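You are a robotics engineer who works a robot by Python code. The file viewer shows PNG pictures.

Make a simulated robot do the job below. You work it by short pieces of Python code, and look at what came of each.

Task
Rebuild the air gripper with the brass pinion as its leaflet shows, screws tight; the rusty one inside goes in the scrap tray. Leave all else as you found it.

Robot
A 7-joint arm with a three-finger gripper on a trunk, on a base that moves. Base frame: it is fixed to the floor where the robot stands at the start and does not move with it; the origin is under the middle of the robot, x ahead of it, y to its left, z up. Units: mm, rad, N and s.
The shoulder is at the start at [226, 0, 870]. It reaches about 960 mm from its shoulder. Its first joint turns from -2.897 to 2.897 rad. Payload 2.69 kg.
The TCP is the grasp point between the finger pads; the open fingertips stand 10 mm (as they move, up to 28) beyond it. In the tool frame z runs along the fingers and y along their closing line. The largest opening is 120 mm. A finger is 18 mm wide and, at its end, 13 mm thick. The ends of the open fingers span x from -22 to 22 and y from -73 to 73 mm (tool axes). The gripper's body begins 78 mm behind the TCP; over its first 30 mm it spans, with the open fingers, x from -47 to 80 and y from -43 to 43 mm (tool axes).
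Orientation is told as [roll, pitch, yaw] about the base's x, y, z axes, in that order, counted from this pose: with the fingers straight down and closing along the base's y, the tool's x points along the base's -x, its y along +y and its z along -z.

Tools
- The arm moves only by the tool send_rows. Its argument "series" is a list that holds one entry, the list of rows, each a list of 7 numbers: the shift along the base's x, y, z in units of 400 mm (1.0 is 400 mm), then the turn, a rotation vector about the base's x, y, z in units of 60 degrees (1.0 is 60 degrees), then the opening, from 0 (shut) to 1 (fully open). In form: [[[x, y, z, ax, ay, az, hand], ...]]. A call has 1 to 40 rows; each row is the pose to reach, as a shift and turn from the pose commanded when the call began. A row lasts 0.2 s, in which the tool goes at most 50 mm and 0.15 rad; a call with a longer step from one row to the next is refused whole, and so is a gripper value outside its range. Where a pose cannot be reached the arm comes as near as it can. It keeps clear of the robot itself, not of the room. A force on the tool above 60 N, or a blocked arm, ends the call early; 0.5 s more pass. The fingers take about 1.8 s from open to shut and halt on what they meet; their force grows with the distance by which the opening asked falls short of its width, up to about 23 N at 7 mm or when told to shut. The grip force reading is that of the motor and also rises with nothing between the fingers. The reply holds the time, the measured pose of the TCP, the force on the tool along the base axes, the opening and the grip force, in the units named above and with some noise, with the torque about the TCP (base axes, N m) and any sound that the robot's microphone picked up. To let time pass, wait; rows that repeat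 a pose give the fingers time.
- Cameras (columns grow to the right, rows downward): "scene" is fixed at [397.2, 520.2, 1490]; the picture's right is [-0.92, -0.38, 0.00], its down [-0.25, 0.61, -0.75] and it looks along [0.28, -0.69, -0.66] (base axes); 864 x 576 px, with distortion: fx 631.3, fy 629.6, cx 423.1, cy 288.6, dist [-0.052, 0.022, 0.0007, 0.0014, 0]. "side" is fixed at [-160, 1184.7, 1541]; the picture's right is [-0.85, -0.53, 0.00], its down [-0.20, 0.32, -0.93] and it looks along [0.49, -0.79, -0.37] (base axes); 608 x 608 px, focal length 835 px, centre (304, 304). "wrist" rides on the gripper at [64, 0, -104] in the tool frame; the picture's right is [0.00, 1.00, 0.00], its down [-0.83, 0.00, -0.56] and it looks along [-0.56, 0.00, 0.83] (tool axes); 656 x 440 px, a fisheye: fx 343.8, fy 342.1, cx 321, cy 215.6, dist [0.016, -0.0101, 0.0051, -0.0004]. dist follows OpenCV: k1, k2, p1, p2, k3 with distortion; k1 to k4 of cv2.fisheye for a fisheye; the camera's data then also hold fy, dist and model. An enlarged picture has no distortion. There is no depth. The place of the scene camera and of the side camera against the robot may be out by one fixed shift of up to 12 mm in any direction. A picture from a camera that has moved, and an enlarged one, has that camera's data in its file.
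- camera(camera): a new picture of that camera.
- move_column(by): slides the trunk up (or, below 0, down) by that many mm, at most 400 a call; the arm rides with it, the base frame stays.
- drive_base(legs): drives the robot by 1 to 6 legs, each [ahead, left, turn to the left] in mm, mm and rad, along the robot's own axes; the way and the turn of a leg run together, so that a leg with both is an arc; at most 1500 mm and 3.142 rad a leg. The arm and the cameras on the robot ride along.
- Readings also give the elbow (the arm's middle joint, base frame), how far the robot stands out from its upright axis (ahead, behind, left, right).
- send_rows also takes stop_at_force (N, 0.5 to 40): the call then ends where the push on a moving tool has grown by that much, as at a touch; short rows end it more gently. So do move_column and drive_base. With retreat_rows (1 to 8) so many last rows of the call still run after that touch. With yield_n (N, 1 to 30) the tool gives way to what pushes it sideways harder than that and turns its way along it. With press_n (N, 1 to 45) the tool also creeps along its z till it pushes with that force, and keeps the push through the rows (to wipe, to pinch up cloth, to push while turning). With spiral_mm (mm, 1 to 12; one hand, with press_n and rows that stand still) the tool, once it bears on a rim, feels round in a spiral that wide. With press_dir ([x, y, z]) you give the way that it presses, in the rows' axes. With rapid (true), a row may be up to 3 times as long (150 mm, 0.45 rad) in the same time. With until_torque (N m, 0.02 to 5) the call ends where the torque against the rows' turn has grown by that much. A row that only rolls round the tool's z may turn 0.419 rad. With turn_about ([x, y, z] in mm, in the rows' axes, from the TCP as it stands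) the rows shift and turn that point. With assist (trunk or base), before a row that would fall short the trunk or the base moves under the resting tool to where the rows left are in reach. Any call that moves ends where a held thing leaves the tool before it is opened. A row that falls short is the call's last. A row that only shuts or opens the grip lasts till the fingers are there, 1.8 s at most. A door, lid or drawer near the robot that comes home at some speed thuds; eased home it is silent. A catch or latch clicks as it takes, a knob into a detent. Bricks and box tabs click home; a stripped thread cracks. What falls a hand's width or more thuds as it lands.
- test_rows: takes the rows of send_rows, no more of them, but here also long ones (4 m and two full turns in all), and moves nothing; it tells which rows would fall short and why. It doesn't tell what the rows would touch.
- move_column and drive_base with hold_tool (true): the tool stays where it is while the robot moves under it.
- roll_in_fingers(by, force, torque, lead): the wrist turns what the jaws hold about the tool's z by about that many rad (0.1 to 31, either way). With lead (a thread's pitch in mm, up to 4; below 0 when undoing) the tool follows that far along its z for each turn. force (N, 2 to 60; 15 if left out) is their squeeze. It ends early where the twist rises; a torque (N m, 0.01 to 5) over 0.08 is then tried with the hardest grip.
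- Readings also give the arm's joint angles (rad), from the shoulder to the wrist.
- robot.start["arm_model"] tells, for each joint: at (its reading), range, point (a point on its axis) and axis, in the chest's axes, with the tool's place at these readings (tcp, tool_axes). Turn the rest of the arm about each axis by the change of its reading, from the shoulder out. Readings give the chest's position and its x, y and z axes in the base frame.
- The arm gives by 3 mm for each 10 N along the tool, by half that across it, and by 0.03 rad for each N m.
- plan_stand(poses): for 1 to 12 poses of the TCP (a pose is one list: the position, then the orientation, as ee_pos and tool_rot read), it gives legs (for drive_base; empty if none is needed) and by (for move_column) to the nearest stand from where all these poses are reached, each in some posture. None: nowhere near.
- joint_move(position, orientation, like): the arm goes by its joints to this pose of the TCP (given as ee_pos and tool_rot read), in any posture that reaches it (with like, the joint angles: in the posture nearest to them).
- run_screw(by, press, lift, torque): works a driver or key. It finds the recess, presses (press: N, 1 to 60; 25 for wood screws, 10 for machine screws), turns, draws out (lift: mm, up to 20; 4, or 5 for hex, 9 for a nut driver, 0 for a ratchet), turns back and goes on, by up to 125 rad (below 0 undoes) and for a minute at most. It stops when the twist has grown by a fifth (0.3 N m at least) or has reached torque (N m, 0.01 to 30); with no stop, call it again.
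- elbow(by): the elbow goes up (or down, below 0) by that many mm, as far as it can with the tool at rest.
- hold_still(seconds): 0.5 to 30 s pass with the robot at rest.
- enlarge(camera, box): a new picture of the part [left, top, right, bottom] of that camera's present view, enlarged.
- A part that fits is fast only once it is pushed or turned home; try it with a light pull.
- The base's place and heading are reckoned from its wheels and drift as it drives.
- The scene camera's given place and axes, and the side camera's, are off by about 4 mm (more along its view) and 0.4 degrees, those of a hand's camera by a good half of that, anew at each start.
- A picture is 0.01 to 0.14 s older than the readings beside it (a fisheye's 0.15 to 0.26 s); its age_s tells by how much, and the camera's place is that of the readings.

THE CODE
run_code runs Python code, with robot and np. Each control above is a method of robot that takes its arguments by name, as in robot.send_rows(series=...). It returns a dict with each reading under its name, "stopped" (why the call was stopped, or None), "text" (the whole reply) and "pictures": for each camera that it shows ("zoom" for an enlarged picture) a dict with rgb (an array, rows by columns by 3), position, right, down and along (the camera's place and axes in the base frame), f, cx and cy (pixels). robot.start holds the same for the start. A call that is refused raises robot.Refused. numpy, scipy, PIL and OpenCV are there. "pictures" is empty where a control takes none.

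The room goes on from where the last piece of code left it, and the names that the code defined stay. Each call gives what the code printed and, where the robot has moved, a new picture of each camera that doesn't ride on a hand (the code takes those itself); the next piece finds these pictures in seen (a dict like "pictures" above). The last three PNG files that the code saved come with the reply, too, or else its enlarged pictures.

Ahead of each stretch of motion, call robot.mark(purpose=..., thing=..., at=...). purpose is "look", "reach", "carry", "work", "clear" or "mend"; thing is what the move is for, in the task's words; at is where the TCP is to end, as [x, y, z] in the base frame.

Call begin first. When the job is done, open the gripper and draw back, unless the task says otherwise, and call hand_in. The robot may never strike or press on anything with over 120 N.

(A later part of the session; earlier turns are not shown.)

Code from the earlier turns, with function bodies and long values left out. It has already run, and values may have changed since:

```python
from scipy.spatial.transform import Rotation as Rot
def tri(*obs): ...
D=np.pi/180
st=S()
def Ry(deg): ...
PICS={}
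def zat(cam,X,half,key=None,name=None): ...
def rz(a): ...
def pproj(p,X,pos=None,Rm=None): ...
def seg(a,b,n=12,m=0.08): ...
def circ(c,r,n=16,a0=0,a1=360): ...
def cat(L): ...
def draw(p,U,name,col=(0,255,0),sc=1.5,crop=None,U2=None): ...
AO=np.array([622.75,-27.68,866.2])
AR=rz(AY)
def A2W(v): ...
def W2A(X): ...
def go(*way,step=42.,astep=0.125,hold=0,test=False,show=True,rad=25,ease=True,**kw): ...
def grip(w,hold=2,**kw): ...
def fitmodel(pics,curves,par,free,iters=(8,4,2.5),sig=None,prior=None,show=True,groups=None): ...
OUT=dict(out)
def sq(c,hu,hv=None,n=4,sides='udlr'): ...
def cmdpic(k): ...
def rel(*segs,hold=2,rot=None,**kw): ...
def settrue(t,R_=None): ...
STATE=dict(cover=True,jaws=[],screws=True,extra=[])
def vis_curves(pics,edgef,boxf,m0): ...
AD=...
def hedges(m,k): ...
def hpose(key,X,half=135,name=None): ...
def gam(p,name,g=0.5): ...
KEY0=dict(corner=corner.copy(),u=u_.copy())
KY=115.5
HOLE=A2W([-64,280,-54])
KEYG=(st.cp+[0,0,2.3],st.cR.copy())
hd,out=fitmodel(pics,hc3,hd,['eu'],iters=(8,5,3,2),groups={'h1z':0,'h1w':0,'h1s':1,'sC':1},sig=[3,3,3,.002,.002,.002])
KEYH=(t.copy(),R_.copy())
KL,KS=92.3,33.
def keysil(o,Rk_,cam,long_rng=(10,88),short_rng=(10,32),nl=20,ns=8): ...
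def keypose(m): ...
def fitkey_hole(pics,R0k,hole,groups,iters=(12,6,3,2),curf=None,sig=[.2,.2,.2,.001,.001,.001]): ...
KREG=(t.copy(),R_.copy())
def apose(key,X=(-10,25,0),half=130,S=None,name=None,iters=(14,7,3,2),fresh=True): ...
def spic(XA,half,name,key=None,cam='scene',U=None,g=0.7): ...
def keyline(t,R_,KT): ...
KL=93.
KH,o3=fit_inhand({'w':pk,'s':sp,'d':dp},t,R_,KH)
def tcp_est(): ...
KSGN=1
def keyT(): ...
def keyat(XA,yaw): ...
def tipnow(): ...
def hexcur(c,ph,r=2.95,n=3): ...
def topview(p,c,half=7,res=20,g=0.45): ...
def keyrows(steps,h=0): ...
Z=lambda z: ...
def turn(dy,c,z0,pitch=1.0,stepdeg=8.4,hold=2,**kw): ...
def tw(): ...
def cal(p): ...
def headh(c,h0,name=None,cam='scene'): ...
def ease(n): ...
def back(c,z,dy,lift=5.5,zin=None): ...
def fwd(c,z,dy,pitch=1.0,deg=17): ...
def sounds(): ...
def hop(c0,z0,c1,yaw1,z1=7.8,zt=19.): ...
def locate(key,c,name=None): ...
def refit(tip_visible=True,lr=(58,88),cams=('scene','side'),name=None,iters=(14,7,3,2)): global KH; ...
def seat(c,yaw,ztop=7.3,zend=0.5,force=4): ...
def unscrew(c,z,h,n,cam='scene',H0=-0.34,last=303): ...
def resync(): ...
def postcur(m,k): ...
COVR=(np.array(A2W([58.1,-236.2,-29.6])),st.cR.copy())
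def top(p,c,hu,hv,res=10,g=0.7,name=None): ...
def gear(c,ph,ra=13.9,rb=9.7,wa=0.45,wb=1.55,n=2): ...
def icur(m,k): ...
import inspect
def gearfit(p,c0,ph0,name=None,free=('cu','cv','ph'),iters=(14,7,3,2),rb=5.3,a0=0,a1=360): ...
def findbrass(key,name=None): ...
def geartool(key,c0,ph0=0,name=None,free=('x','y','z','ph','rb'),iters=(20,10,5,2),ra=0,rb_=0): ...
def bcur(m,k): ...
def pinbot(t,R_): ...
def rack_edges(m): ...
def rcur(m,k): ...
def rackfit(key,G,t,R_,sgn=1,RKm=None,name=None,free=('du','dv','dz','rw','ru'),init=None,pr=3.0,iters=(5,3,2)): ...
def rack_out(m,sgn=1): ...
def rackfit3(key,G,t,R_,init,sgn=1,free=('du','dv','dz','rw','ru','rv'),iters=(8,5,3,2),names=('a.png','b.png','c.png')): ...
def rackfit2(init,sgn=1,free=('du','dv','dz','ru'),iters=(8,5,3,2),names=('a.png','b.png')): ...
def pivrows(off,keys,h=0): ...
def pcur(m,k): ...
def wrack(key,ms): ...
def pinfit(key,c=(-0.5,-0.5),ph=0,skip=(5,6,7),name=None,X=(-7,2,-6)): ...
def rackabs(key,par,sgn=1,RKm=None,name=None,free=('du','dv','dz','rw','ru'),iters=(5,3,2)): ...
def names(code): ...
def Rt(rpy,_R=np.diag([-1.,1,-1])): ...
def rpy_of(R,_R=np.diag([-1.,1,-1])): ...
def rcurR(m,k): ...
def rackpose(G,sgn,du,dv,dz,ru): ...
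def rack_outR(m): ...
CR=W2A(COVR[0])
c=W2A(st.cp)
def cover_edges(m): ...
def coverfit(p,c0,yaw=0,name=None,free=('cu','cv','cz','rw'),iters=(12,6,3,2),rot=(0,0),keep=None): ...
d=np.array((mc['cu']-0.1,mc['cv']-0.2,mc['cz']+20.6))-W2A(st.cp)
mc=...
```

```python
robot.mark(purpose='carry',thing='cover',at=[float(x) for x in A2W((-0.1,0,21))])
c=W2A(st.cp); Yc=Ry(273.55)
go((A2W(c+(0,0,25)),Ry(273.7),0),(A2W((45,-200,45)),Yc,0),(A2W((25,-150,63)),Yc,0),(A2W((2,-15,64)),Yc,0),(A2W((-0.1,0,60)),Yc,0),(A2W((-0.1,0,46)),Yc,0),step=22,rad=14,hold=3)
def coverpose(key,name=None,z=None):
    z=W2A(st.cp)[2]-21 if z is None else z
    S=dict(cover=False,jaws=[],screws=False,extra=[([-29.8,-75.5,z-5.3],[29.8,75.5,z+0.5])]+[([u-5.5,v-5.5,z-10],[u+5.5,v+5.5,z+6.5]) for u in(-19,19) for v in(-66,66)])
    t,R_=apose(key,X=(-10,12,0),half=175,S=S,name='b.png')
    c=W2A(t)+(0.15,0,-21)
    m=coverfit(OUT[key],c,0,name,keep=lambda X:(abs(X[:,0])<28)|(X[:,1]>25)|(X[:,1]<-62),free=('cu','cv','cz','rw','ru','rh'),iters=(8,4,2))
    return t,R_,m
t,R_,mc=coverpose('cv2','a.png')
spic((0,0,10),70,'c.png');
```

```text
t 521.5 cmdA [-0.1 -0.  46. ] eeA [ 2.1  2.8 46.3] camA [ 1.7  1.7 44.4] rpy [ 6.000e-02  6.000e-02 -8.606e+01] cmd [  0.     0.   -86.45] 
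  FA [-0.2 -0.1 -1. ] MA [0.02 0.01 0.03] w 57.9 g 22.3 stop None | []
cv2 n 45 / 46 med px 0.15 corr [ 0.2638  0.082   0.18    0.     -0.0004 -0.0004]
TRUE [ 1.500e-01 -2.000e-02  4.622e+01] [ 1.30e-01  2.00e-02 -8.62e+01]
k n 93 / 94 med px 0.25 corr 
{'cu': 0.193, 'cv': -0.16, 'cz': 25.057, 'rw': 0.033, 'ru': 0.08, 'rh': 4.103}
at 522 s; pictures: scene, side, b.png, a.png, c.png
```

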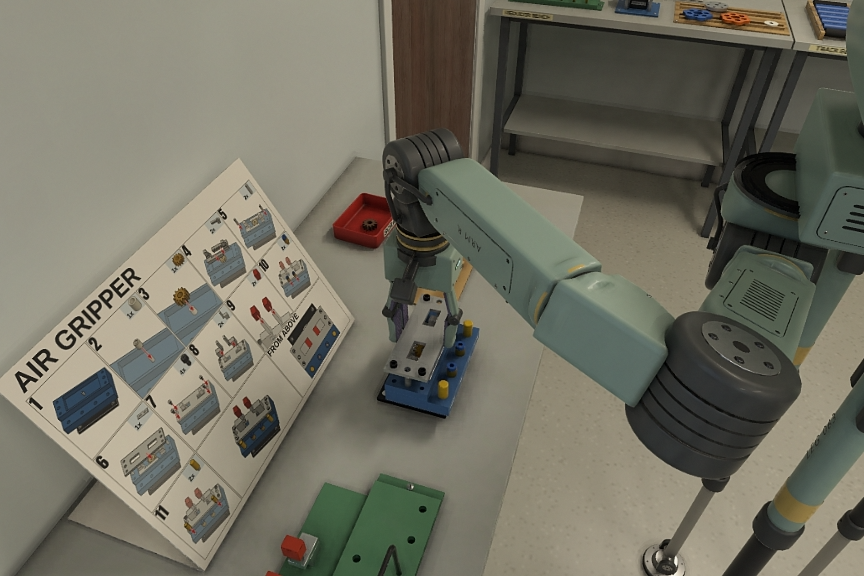

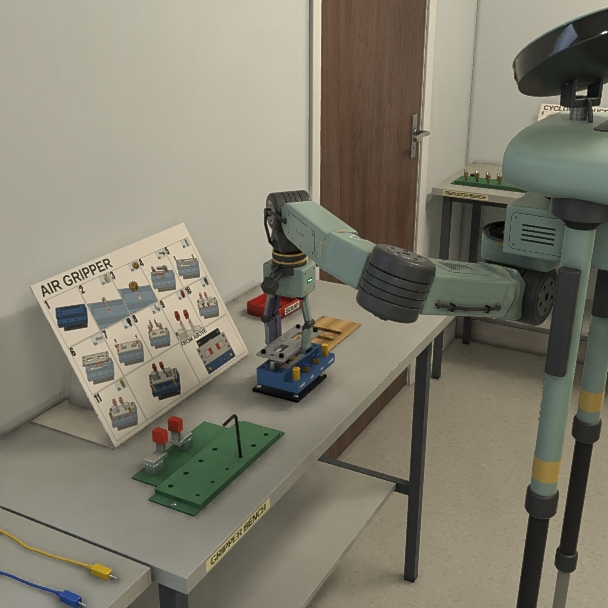

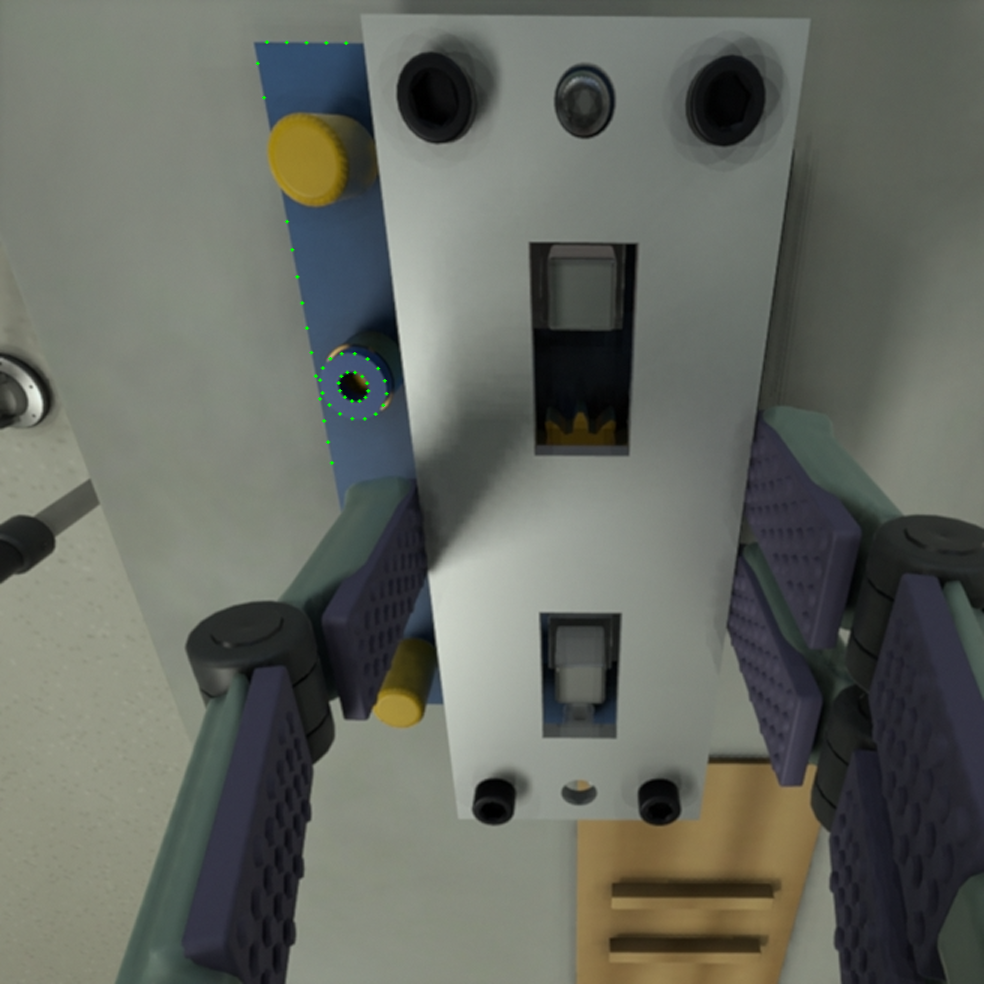

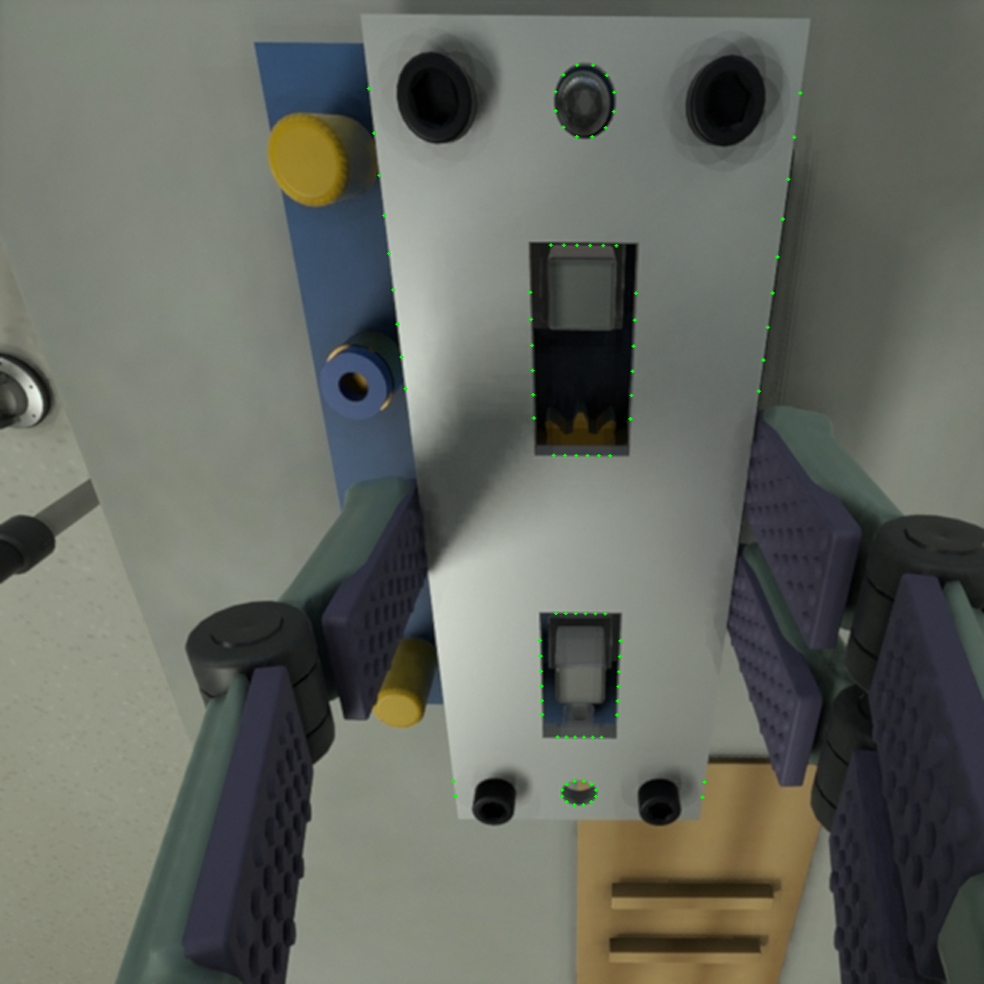

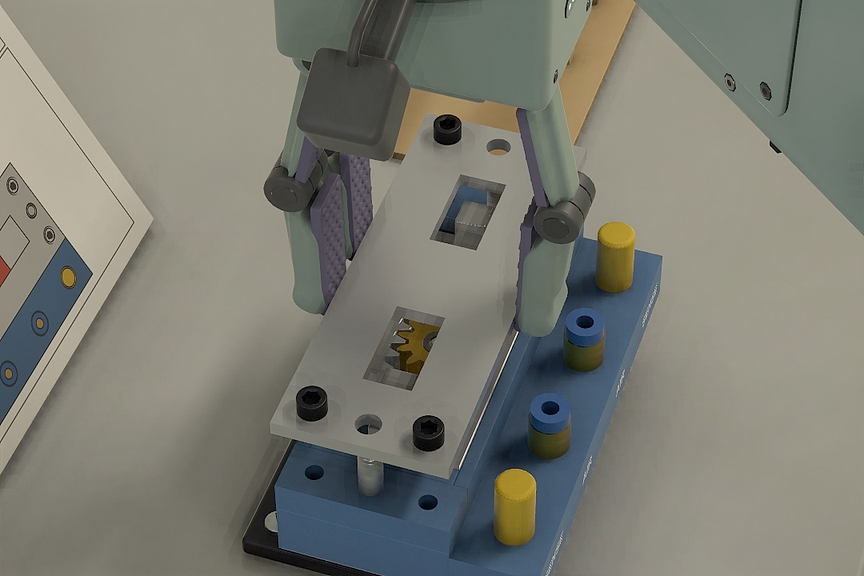

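```python
settrue(t,R_)
r=rel(((-0.15,0.12,-7),3.5),((-0.15,0.12,-27.5),2.0),hold=1,stop_at_force=5)
t,R_,mc=coverpose('cv3','a.png',z=W2A(st.cp)[2]-20.3)
spic((0,0,0),70,'c.png');
```

```text
t 525.1 cmdA [ 1.3  1.5 20.8] eeA [ 1.2  1.7 21.1] camA [ 1.4  1.3 20.6] rpy [ 1.700e-01 -6.000e-02 -8.606e+01] cmd [ 1.700e-01 -6.000e-02 -8.606e+01] 
  FA [-0.6 -0.1 -0.4] MA [-0.03 -0.05 -0.03] w 57.9 g 22.4 stop stopped in row 15: the force on the tool changed by as much as was asked; the commanded pose now lies on the row's line, as far along as the tool got | ["stopped in row 15: the force on the tool changed by as much as was asked; the commanded pose now lies on the row's line, as far along as the tool got"]
cv3 n 55 / 56 med px 0.15 corr [-1.0060e+00 -1.7625e+00  6.6060e-01 -4.0000e-04 -1.4000e-03  1.4000e-03]
TRUE [-0.15 -0.12 21.44] [ 1.100e-01 -1.000e-02 -8.626e+01]
k n 90 / 94 med px 0.43 corr 
{'cu': -0.067, 'cv': -0.181, 'cz': 0.427, 'rw': 0.013, 'ru': -0.167, 'rh': 4.242}
at 525 s; pictures: scene, side, b.png, a.png, c.png
```

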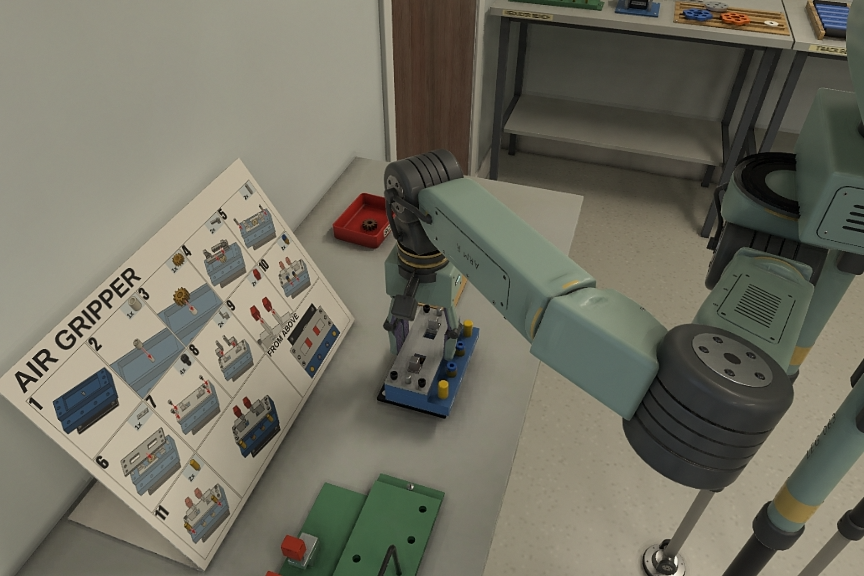

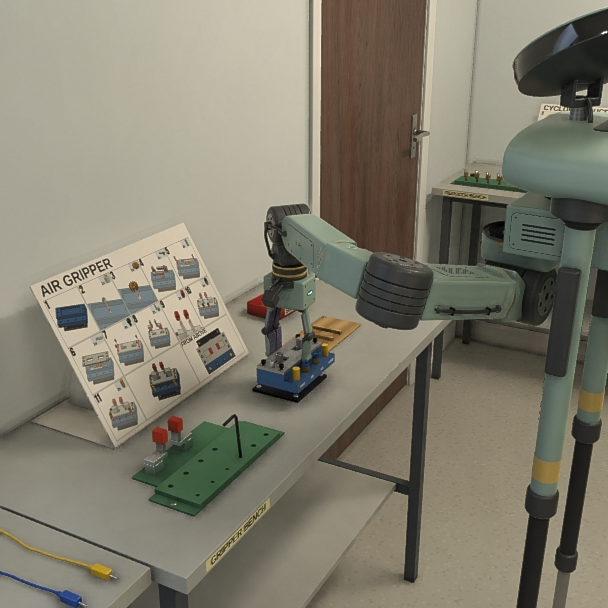

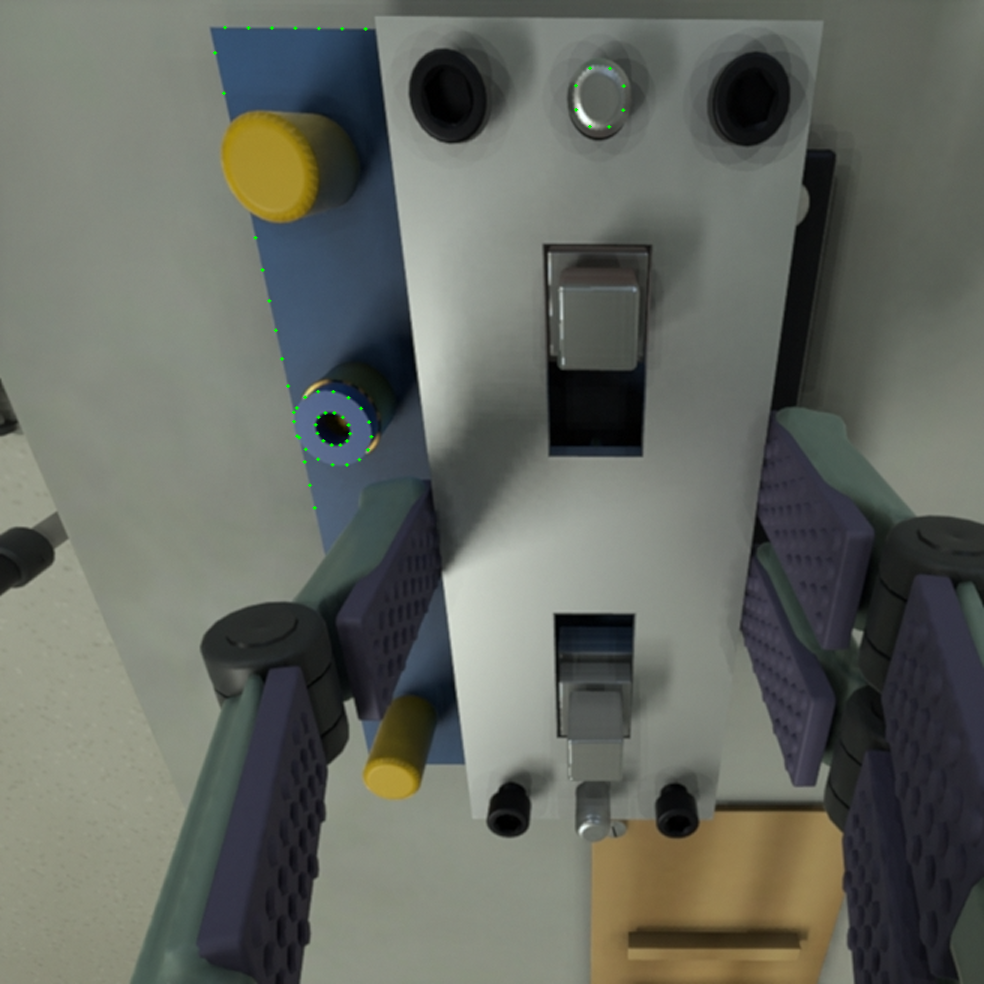

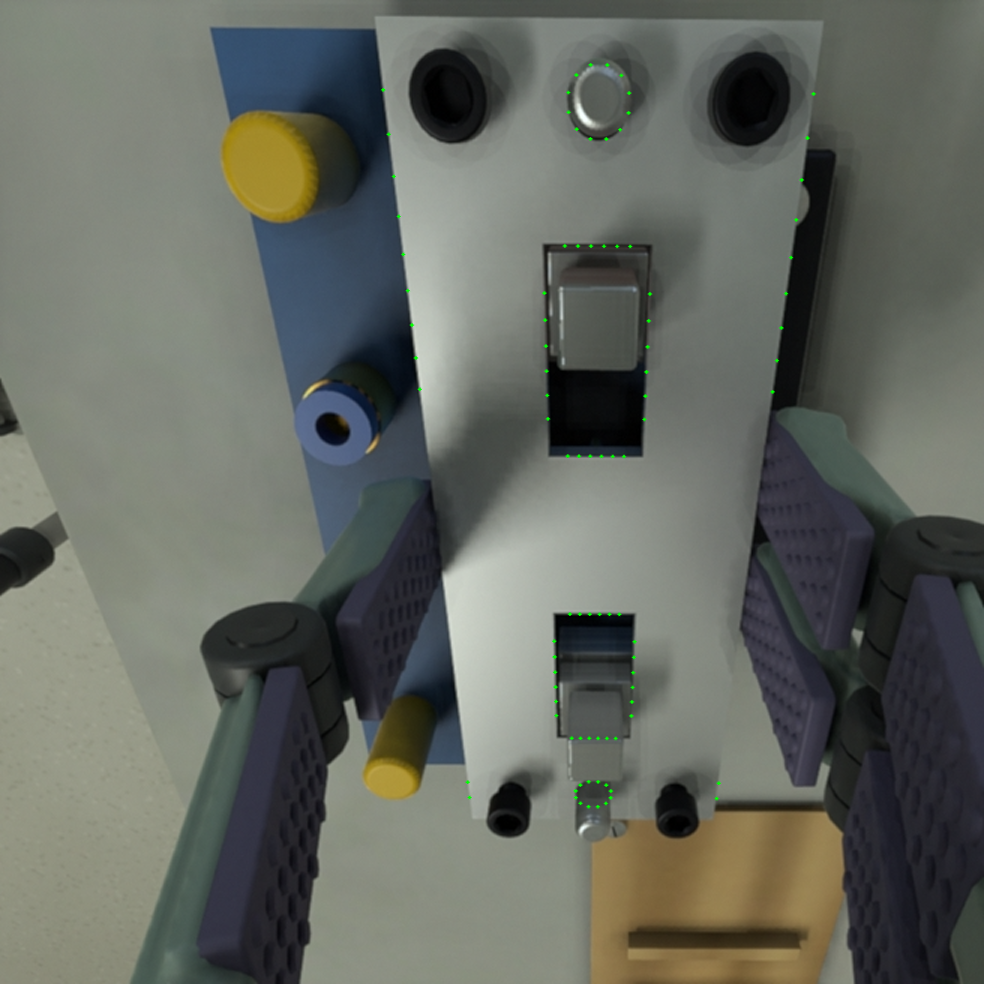

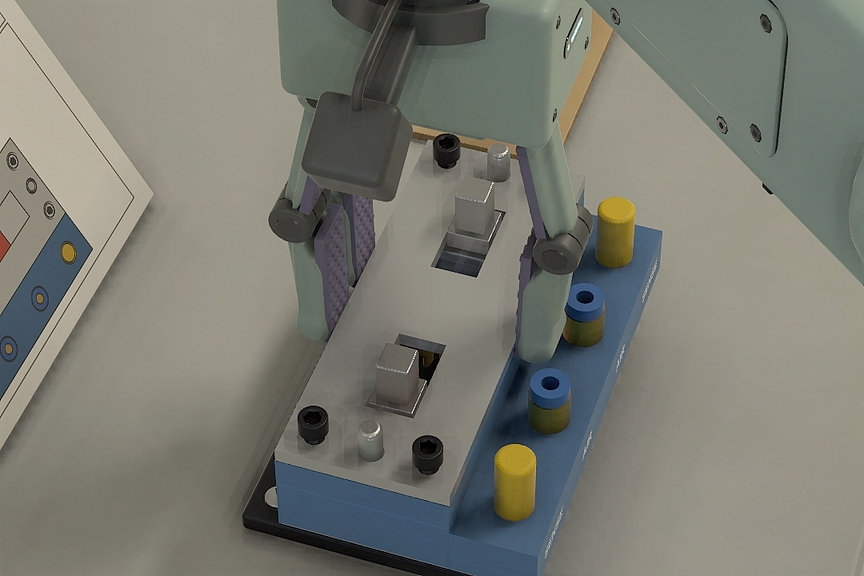

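```python
settrue(t,R_); STATE.update(cover=True,screws=10.3,jaws=[],extra=[])
print(KH,KSGN,KL,HOLE)
```

```text
{'kx': np.float64(-7.344221443720499), 'ky': np.float64(0.06654251018159249), 'kz': np.float64(-14.229293657615912), 'ka': np.float64(0.04559899213764789), 'kb': np.float64(-0.005824304772323842)} 1 93.0 [541.29494391 247.74889071 812.2       ]
at 525 s; pictures: none, as the robot has not moved
```

```python
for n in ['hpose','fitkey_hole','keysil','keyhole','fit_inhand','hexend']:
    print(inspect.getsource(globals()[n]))
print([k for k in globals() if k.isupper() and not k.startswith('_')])
spic((-64,290,-10),60,'a.png'); spic((-64,290,-10),60,'b.png',cam='side');
```

```text
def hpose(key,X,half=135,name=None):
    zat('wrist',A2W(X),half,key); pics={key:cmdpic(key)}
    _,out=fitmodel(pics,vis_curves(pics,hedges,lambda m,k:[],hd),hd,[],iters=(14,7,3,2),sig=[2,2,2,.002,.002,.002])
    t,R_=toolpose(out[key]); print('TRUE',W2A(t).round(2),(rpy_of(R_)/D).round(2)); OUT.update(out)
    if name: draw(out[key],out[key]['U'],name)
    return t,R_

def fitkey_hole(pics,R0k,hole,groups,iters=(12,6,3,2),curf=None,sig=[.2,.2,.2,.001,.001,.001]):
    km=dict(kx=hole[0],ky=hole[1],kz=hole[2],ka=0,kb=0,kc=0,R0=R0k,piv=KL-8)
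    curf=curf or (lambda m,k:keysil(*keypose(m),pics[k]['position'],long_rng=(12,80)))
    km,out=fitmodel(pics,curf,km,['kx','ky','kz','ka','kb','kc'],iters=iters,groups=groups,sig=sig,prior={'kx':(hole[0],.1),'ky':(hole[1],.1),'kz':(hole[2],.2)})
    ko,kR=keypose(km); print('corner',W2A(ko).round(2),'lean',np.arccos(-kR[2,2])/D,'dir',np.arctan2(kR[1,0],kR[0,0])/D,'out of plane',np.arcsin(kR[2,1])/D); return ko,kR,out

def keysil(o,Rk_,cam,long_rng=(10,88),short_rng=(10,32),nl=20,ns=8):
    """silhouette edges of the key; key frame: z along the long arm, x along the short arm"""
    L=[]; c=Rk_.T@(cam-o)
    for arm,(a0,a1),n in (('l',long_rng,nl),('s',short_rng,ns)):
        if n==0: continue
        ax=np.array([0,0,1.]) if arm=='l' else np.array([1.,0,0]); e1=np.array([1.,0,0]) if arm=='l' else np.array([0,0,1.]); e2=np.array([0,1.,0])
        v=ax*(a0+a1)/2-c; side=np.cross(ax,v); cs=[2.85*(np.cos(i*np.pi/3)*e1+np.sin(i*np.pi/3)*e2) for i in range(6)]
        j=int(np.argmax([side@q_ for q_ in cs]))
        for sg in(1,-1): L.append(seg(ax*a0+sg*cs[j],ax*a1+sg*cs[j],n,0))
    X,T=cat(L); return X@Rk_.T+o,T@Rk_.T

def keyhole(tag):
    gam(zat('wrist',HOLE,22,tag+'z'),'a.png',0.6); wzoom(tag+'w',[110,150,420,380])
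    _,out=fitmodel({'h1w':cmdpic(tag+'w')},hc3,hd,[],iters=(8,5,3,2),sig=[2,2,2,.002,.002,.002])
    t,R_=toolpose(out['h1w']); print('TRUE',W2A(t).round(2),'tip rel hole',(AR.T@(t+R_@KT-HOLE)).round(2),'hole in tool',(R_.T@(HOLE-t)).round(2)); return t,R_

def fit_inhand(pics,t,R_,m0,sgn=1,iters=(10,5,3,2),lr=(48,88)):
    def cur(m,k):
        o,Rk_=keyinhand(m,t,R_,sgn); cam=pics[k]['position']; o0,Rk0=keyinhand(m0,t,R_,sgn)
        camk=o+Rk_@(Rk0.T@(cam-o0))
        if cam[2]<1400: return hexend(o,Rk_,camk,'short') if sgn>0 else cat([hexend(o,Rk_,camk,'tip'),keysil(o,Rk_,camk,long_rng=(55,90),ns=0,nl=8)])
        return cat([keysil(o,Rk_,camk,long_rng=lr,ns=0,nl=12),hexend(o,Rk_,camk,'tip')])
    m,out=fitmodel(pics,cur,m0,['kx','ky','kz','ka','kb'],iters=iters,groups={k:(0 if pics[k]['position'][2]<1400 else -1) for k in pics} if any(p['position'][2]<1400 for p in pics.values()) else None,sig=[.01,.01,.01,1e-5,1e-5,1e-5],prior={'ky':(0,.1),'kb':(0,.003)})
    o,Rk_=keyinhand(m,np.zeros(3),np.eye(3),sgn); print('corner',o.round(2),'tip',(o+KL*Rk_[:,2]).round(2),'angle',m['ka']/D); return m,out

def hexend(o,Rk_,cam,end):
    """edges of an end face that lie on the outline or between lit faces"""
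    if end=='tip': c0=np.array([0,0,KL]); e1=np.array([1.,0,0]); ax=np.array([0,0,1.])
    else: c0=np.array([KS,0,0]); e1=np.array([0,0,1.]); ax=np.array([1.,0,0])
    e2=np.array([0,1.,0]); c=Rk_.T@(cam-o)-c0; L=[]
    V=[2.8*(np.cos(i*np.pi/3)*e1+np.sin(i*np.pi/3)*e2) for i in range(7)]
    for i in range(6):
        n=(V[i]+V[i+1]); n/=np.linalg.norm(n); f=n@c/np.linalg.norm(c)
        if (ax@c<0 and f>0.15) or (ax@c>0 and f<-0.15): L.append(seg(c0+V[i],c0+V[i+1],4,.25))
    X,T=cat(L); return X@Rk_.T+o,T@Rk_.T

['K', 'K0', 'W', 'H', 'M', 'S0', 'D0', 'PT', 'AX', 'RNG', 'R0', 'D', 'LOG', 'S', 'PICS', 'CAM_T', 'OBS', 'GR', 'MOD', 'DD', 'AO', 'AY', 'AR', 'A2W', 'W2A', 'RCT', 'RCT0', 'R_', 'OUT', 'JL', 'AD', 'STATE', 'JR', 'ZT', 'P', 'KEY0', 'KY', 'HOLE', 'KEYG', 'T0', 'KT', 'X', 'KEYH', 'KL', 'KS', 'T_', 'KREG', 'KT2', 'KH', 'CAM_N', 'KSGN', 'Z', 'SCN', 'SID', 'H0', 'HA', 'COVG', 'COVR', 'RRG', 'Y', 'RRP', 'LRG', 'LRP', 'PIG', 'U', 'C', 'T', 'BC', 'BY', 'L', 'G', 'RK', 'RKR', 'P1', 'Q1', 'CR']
at 525 s; pictures: a.png, b.png
```

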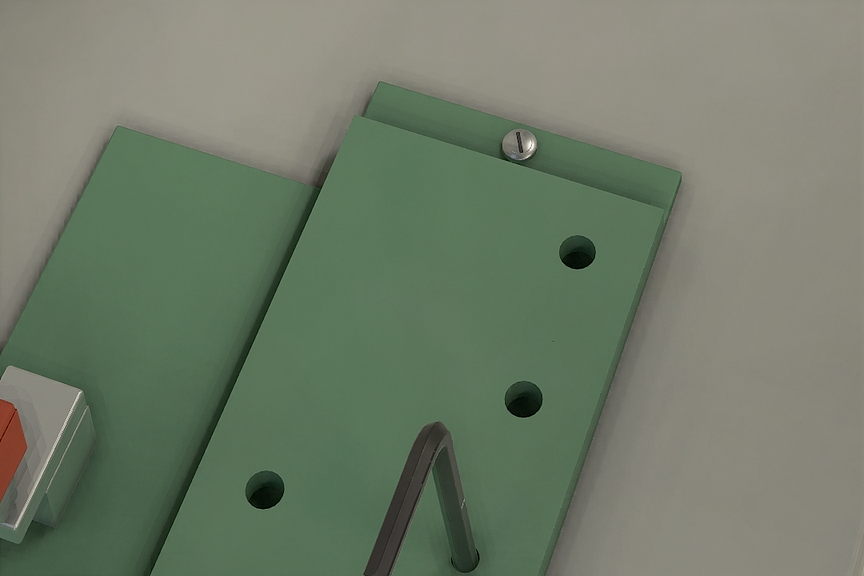

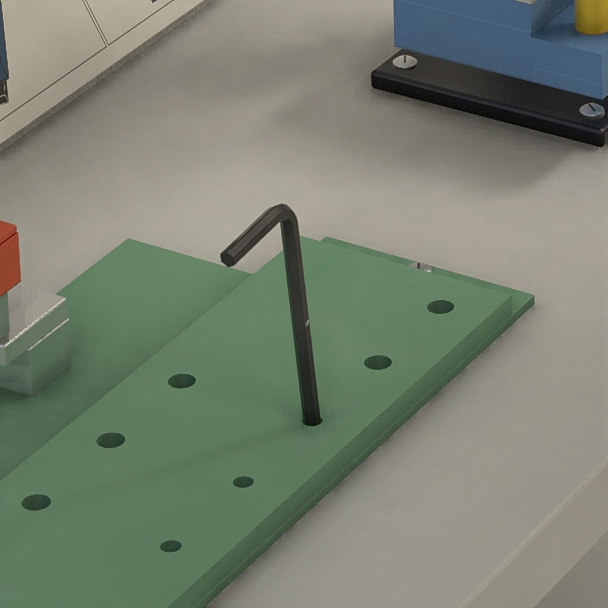

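```python
print(KS, KREG, KEYH, KEYG, KEY0, KY)
def keyfit(dirdeg,lean=(0,0),names=('a.png','b.png'),iters=(30,16,8,4,2),short=(10,30)):
    pics={'s':cal(zat('scene',HOLE+(0,10,45),45)),'d':cal(zat('side',HOLE+(0,10,45),50))}
    Rk0=Rot.from_rotvec(AR@np.array([lean[0],lean[1],0])*D).as_matrix()@rz(dirdeg*D)@np.diag([1.,-1,-1])
    curf=lambda m,k:keysil(*keypose(m),pics[k]['position'],long_rng=(12,80),short_rng=short if k=='d' else (10,18),ns=8 if k=='d' else 4)
    ko,kR,out=fitkey_hole(pics,Rk0,HOLE,{'s':-1,'d':-1},iters=iters,curf=curf)
    for k,n in zip(('s','d'),names):
        if n: draw(out[k],out[k]['U'],n,sc=1.2)
    print('axis in A',(AR.T@-kR[:,2]).round(4)); return ko,kR
ko,kR=keyfit(93.6,(-3.5,3.0))
```

```text
33.0 (array([555.36202666, 259.99961432, 880.54098856]), array([[ 0.70153177,  0.6978012 , -0.14495546],
       [ 0.68876018, -0.71601643, -0.11381115],
       [-0.18326943, -0.02005103, -0.98289779]])) (array([524.49567263, 263.91286192, 873.76150628]), array([[-1.69650254e-04, -7.05225963e-01,  7.08986439e-01],
       [ 5.46282161e-03, -7.08916471e-01, -7.05211483e-01],
       [ 9.99899440e-01,  3.86179459e-03,  4.04564794e-03]])) (array([ 881.0626459 , -198.39429356,  826.49694985]), array([[ 0.42702626, -0.90422596, -0.00489802],
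       [-0.90423425, -0.42703562,  0.00100458],
       [-0.003     ,  0.00399997, -0.9999875 ]])) {'corner': array([ 884.83726651, -222.47064996,  802.7       ]), 'u': array([-0.4311566 ,  0.90227711,  0.        ])} 115.5
s n 36 / 48 med px 1.31 corr 
d n 56 / 56 med px 0.43 corr 
{'kx': 539.922, 'ky': 247.674, 'kz': 806.566, 'ka': 0.026, 'kb': 0.016, 'kc': 0.041}
corner [-59.91 283.14  25.13] lean 4.251868434562162 dir 96.08739679994477 out of plane -3.7747149358046705
axis in A [0.0643 0.0369 0.9972]
at 525 s; pictures: a.png, b.png
```

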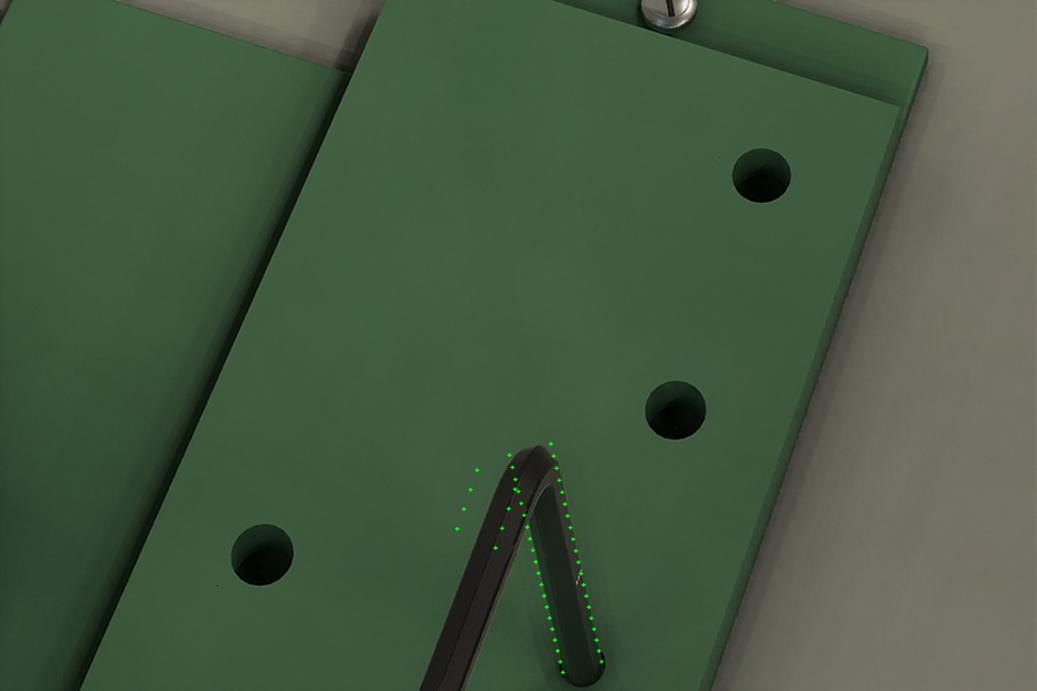

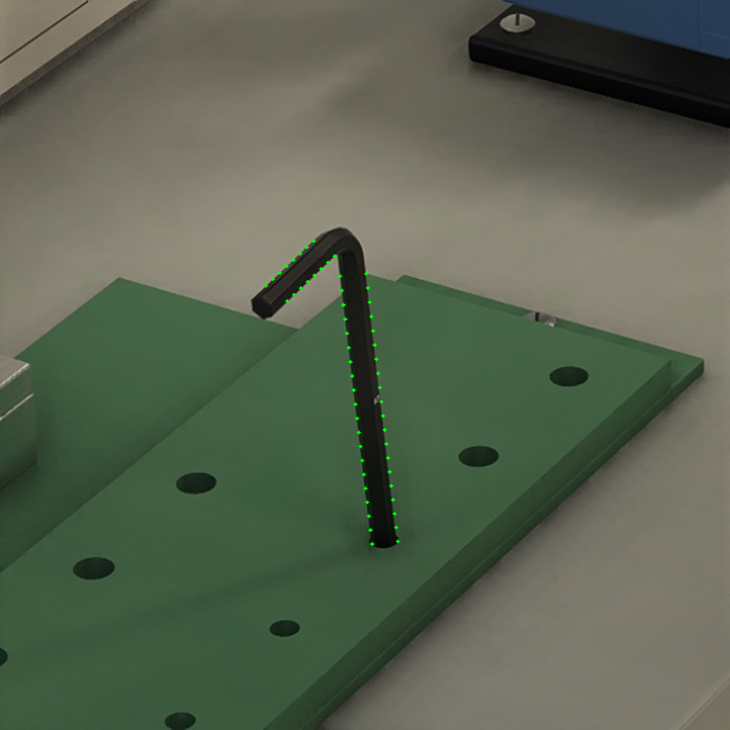

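```python
print(hd)
pics={'s':cal(zat('scene',HOLE+(0,10,45),45)),'d':cal(zat('side',HOLE+(0,10,45),50))}
_,oh=fitmodel(pics,vis_curves(pics,hedges,lambda m,k:[],hd),hd,[],iters=(12,6,3,2),sig=[.5,.5,.5,.002,.002,.002])
draw(oh['s'],oh['s']['U'],'a.png',sc=1.2); draw(oh['d'],oh['d']['U'],'b.png',sc=1.2)
print(W2A(tri((oh['s'],np.array((540,455))/1.2),(oh['d'],np.array((343,236))/1.2))[0]) if isinstance(tri((oh['s'],np.array((540,455))/1.2),(oh['d'],np.array((343,236))/1.2)),tuple) else W2A(tri((oh['s'],np.array((540,455))/1.2),(oh['d'],np.array((343,236))/1.2))))
```

```text
{'u1': -64.0, 'u2': np.float64(-14.017442351407693), 'v0': 280.0, 'zh': -54.0, 'rs': np.float64(3.166853904888996), 'rl': np.float64(4.493792115515776), 'pu': np.float64(40.902620003281335), 'pv': np.float64(289.9265171612332), 'pz': np.float64(-46.333909133797846), 'ph': np.float64(5.428271136208302), 'eu': np.float64(-81.00804890741956), 'ev': 416.0, 'mu': np.float64(62.59318276277871), 'mz': -62.0, 'mv': np.float64(200.1299216504711)}
s n 52 / 146 med px 0.3 corr [ 2.332e-01 -1.707e-01 -2.516e-01 -1.000e-04  1.300e-03  1.000e-04]
d n 92 / 146 med px 0.14 corr [ 2.539e-01 -2.342e-01 -8.120e-02  1.000e-04  2.000e-04 -3.000e-04]
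[-63.67580564 289.85019006  27.6       ]
at 525 s; pictures: a.png, b.png
```

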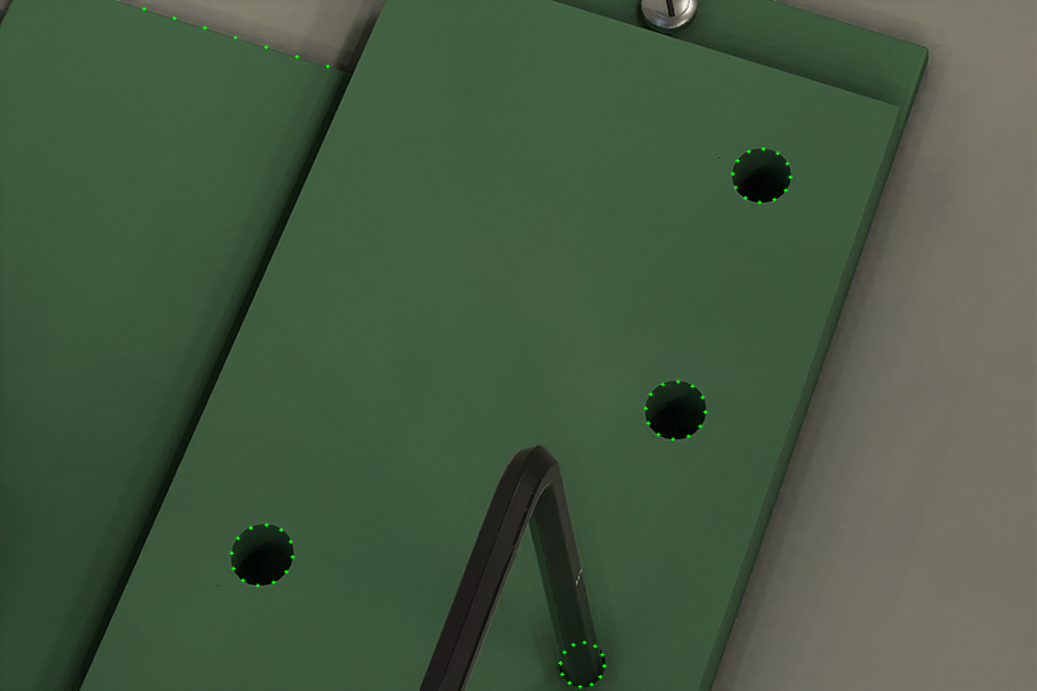

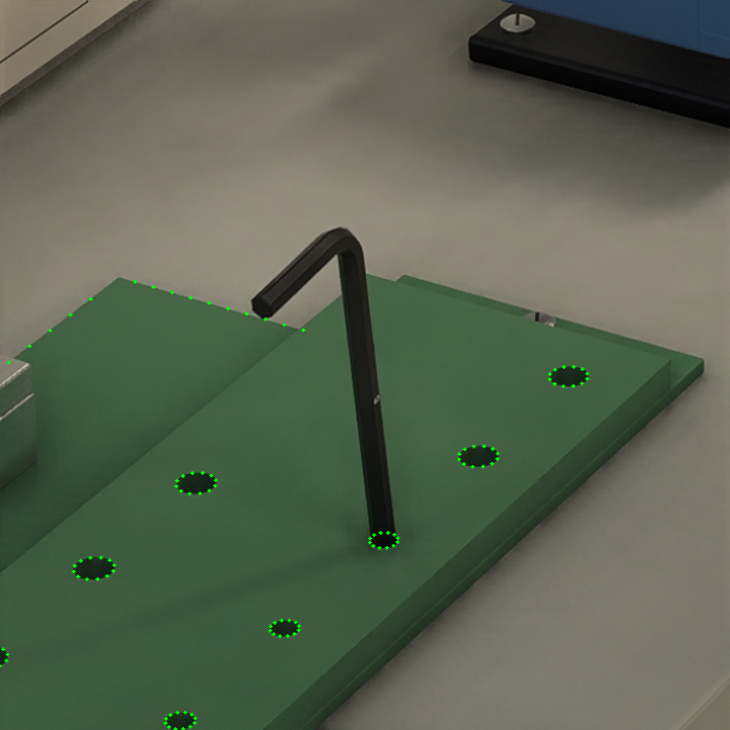

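```python
ko,kR=keyfit(93.6,(-6.0,0.2),iters=(16,8,4,2))
```

```text
s n 41 / 48 med px 0.28 corr 
d n 56 / 56 med px 0.29 corr 
{'kx': 540.499, 'ky': 247.707, 'kz': 812.135, 'ka': -0.021, 'kb': -0.01, 'kc': -0.031}
corner [-64.89 290.73  30.26] lean 7.243846420883841 dir 91.76478873932538 out of plane 0.2911147995825548
axis in A [-0.0011  0.1261  0.992 ]
at 525 s; pictures: a.png, b.png
```

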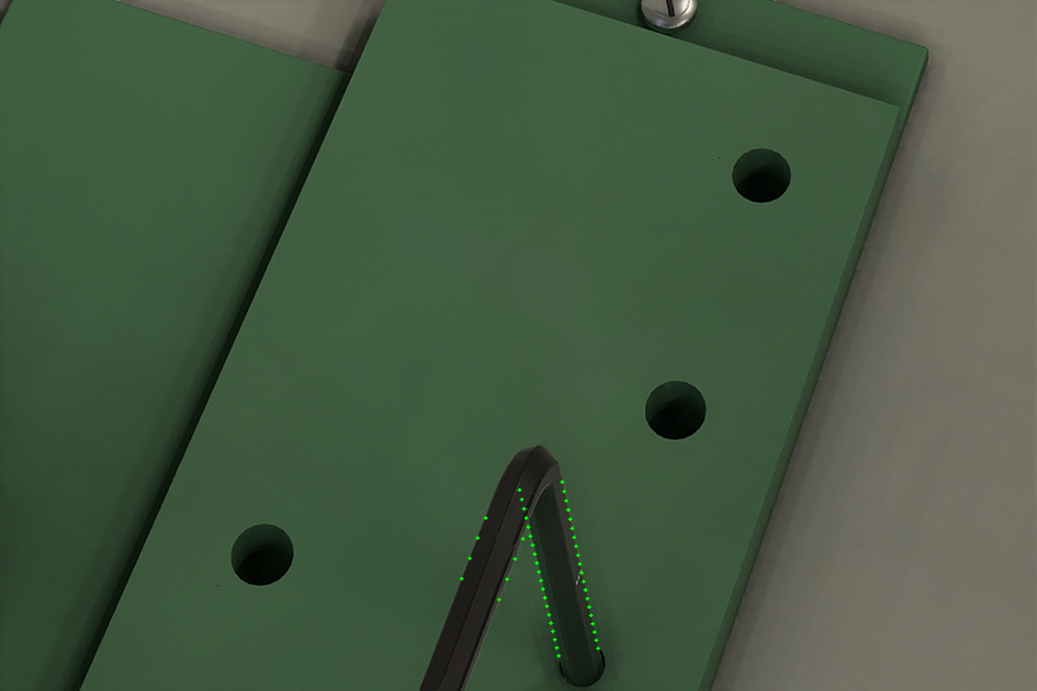

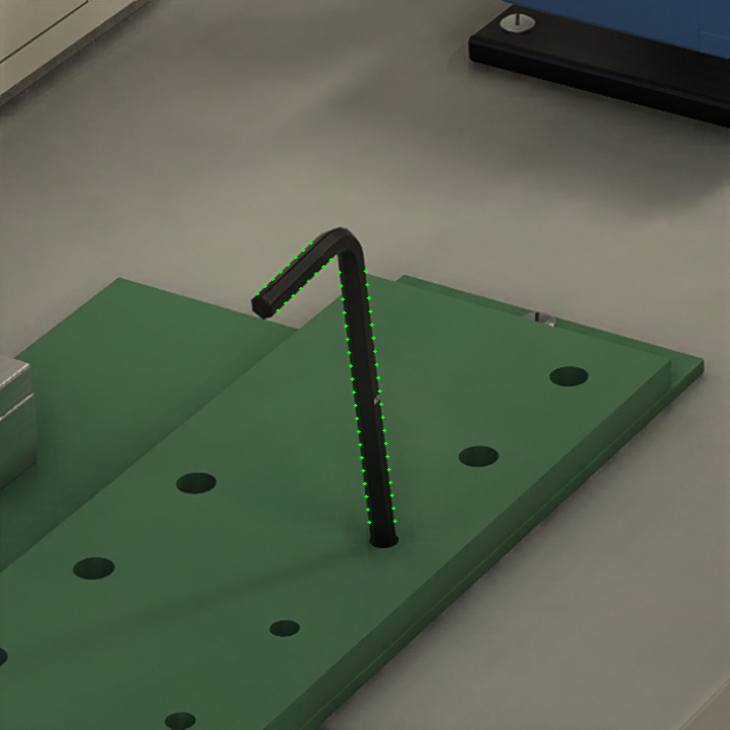

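```python
robot.mark(purpose='clear',thing='cover',at=[float(x) for x in A2W((0,0,62))])
grip(67,hold=0)
KG=ko-kR@np.array([-7,0,-14.]); print(W2A(KG),rpy_of(kR)/D)
robot.mark(purpose='reach',thing='hex key',at=[float(x) for x in KG])
c=W2A(st.cp)
go((A2W(c+(0,0,25)),Ry(273.7),67),(A2W((-4,20,72)),Ry(273.7),60),(A2W((-55,250,92)),kR,26),(KG-70*kR[:,2],kR,24),(KG-40*kR[:,2],kR,24),step=32,rad=14,hold=3)
t,R_=hpose('kg0',(-50,300,-40),half=150,name='a.png')
pk=dict(OUT['kg0']); pk.pop('w',None)
X_,_=keysil(ko,kR,pk['position'],long_rng=(12,80)); draw(pk,pproj(pk,X_),'b.png')
print('key corner in tool',(R_.T@(ko-t)).round(2),'rot',Rot.from_matrix(R_.T@kR).as_rotvec()/D)
```

```text
t 525.6 cmdA [-0.1 -0.1 21.4] eeA [ 1.2  1.7 21.1] camA [ 1.4  1.3 20.5] rpy [ 1.700e-01 -6.000e-02 -8.606e+01] cmd [ 1.100e-01 -1.000e-02 -8.626e+01] 
  FA [ 0.1  0.1 -0.2] MA [0.06 0.01 0.  ] w 66.4 g 0.0 stop None | []
[-64.65156021 295.90076848  15.48592418] [  0.2934532   -7.23793166 -88.23521126]
t 529.1 cmdA [-64.7 300.9  55.2] eeA [-63.5 303.1  54.9] camA [-62.5 302.5  53.4] rpy [  0.23  -7.28 -87.89] cmd [  0.29  -7.24 -88.24] 
  FA [ 0.2 -0.2 -0.1] MA [-0.01  0.02 -0.02] w 23.4 g 0.0 stop None | []
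kg0 n 87 / 131 med px 0.16 corr [ 2.1815e+00  2.4170e-01 -5.6490e-01 -1.1000e-03 -8.0000e-04  1.6000e-03]
TRUE [-62.71 301.19  54.49] [  0.23  -7.2  -88.06]
key corner in tool [-7.4  -1.98 25.36] rot [-0.03882032 -0.04280319  0.17473145]
at 529 s; pictures: scene, side, a.png, b.png
```

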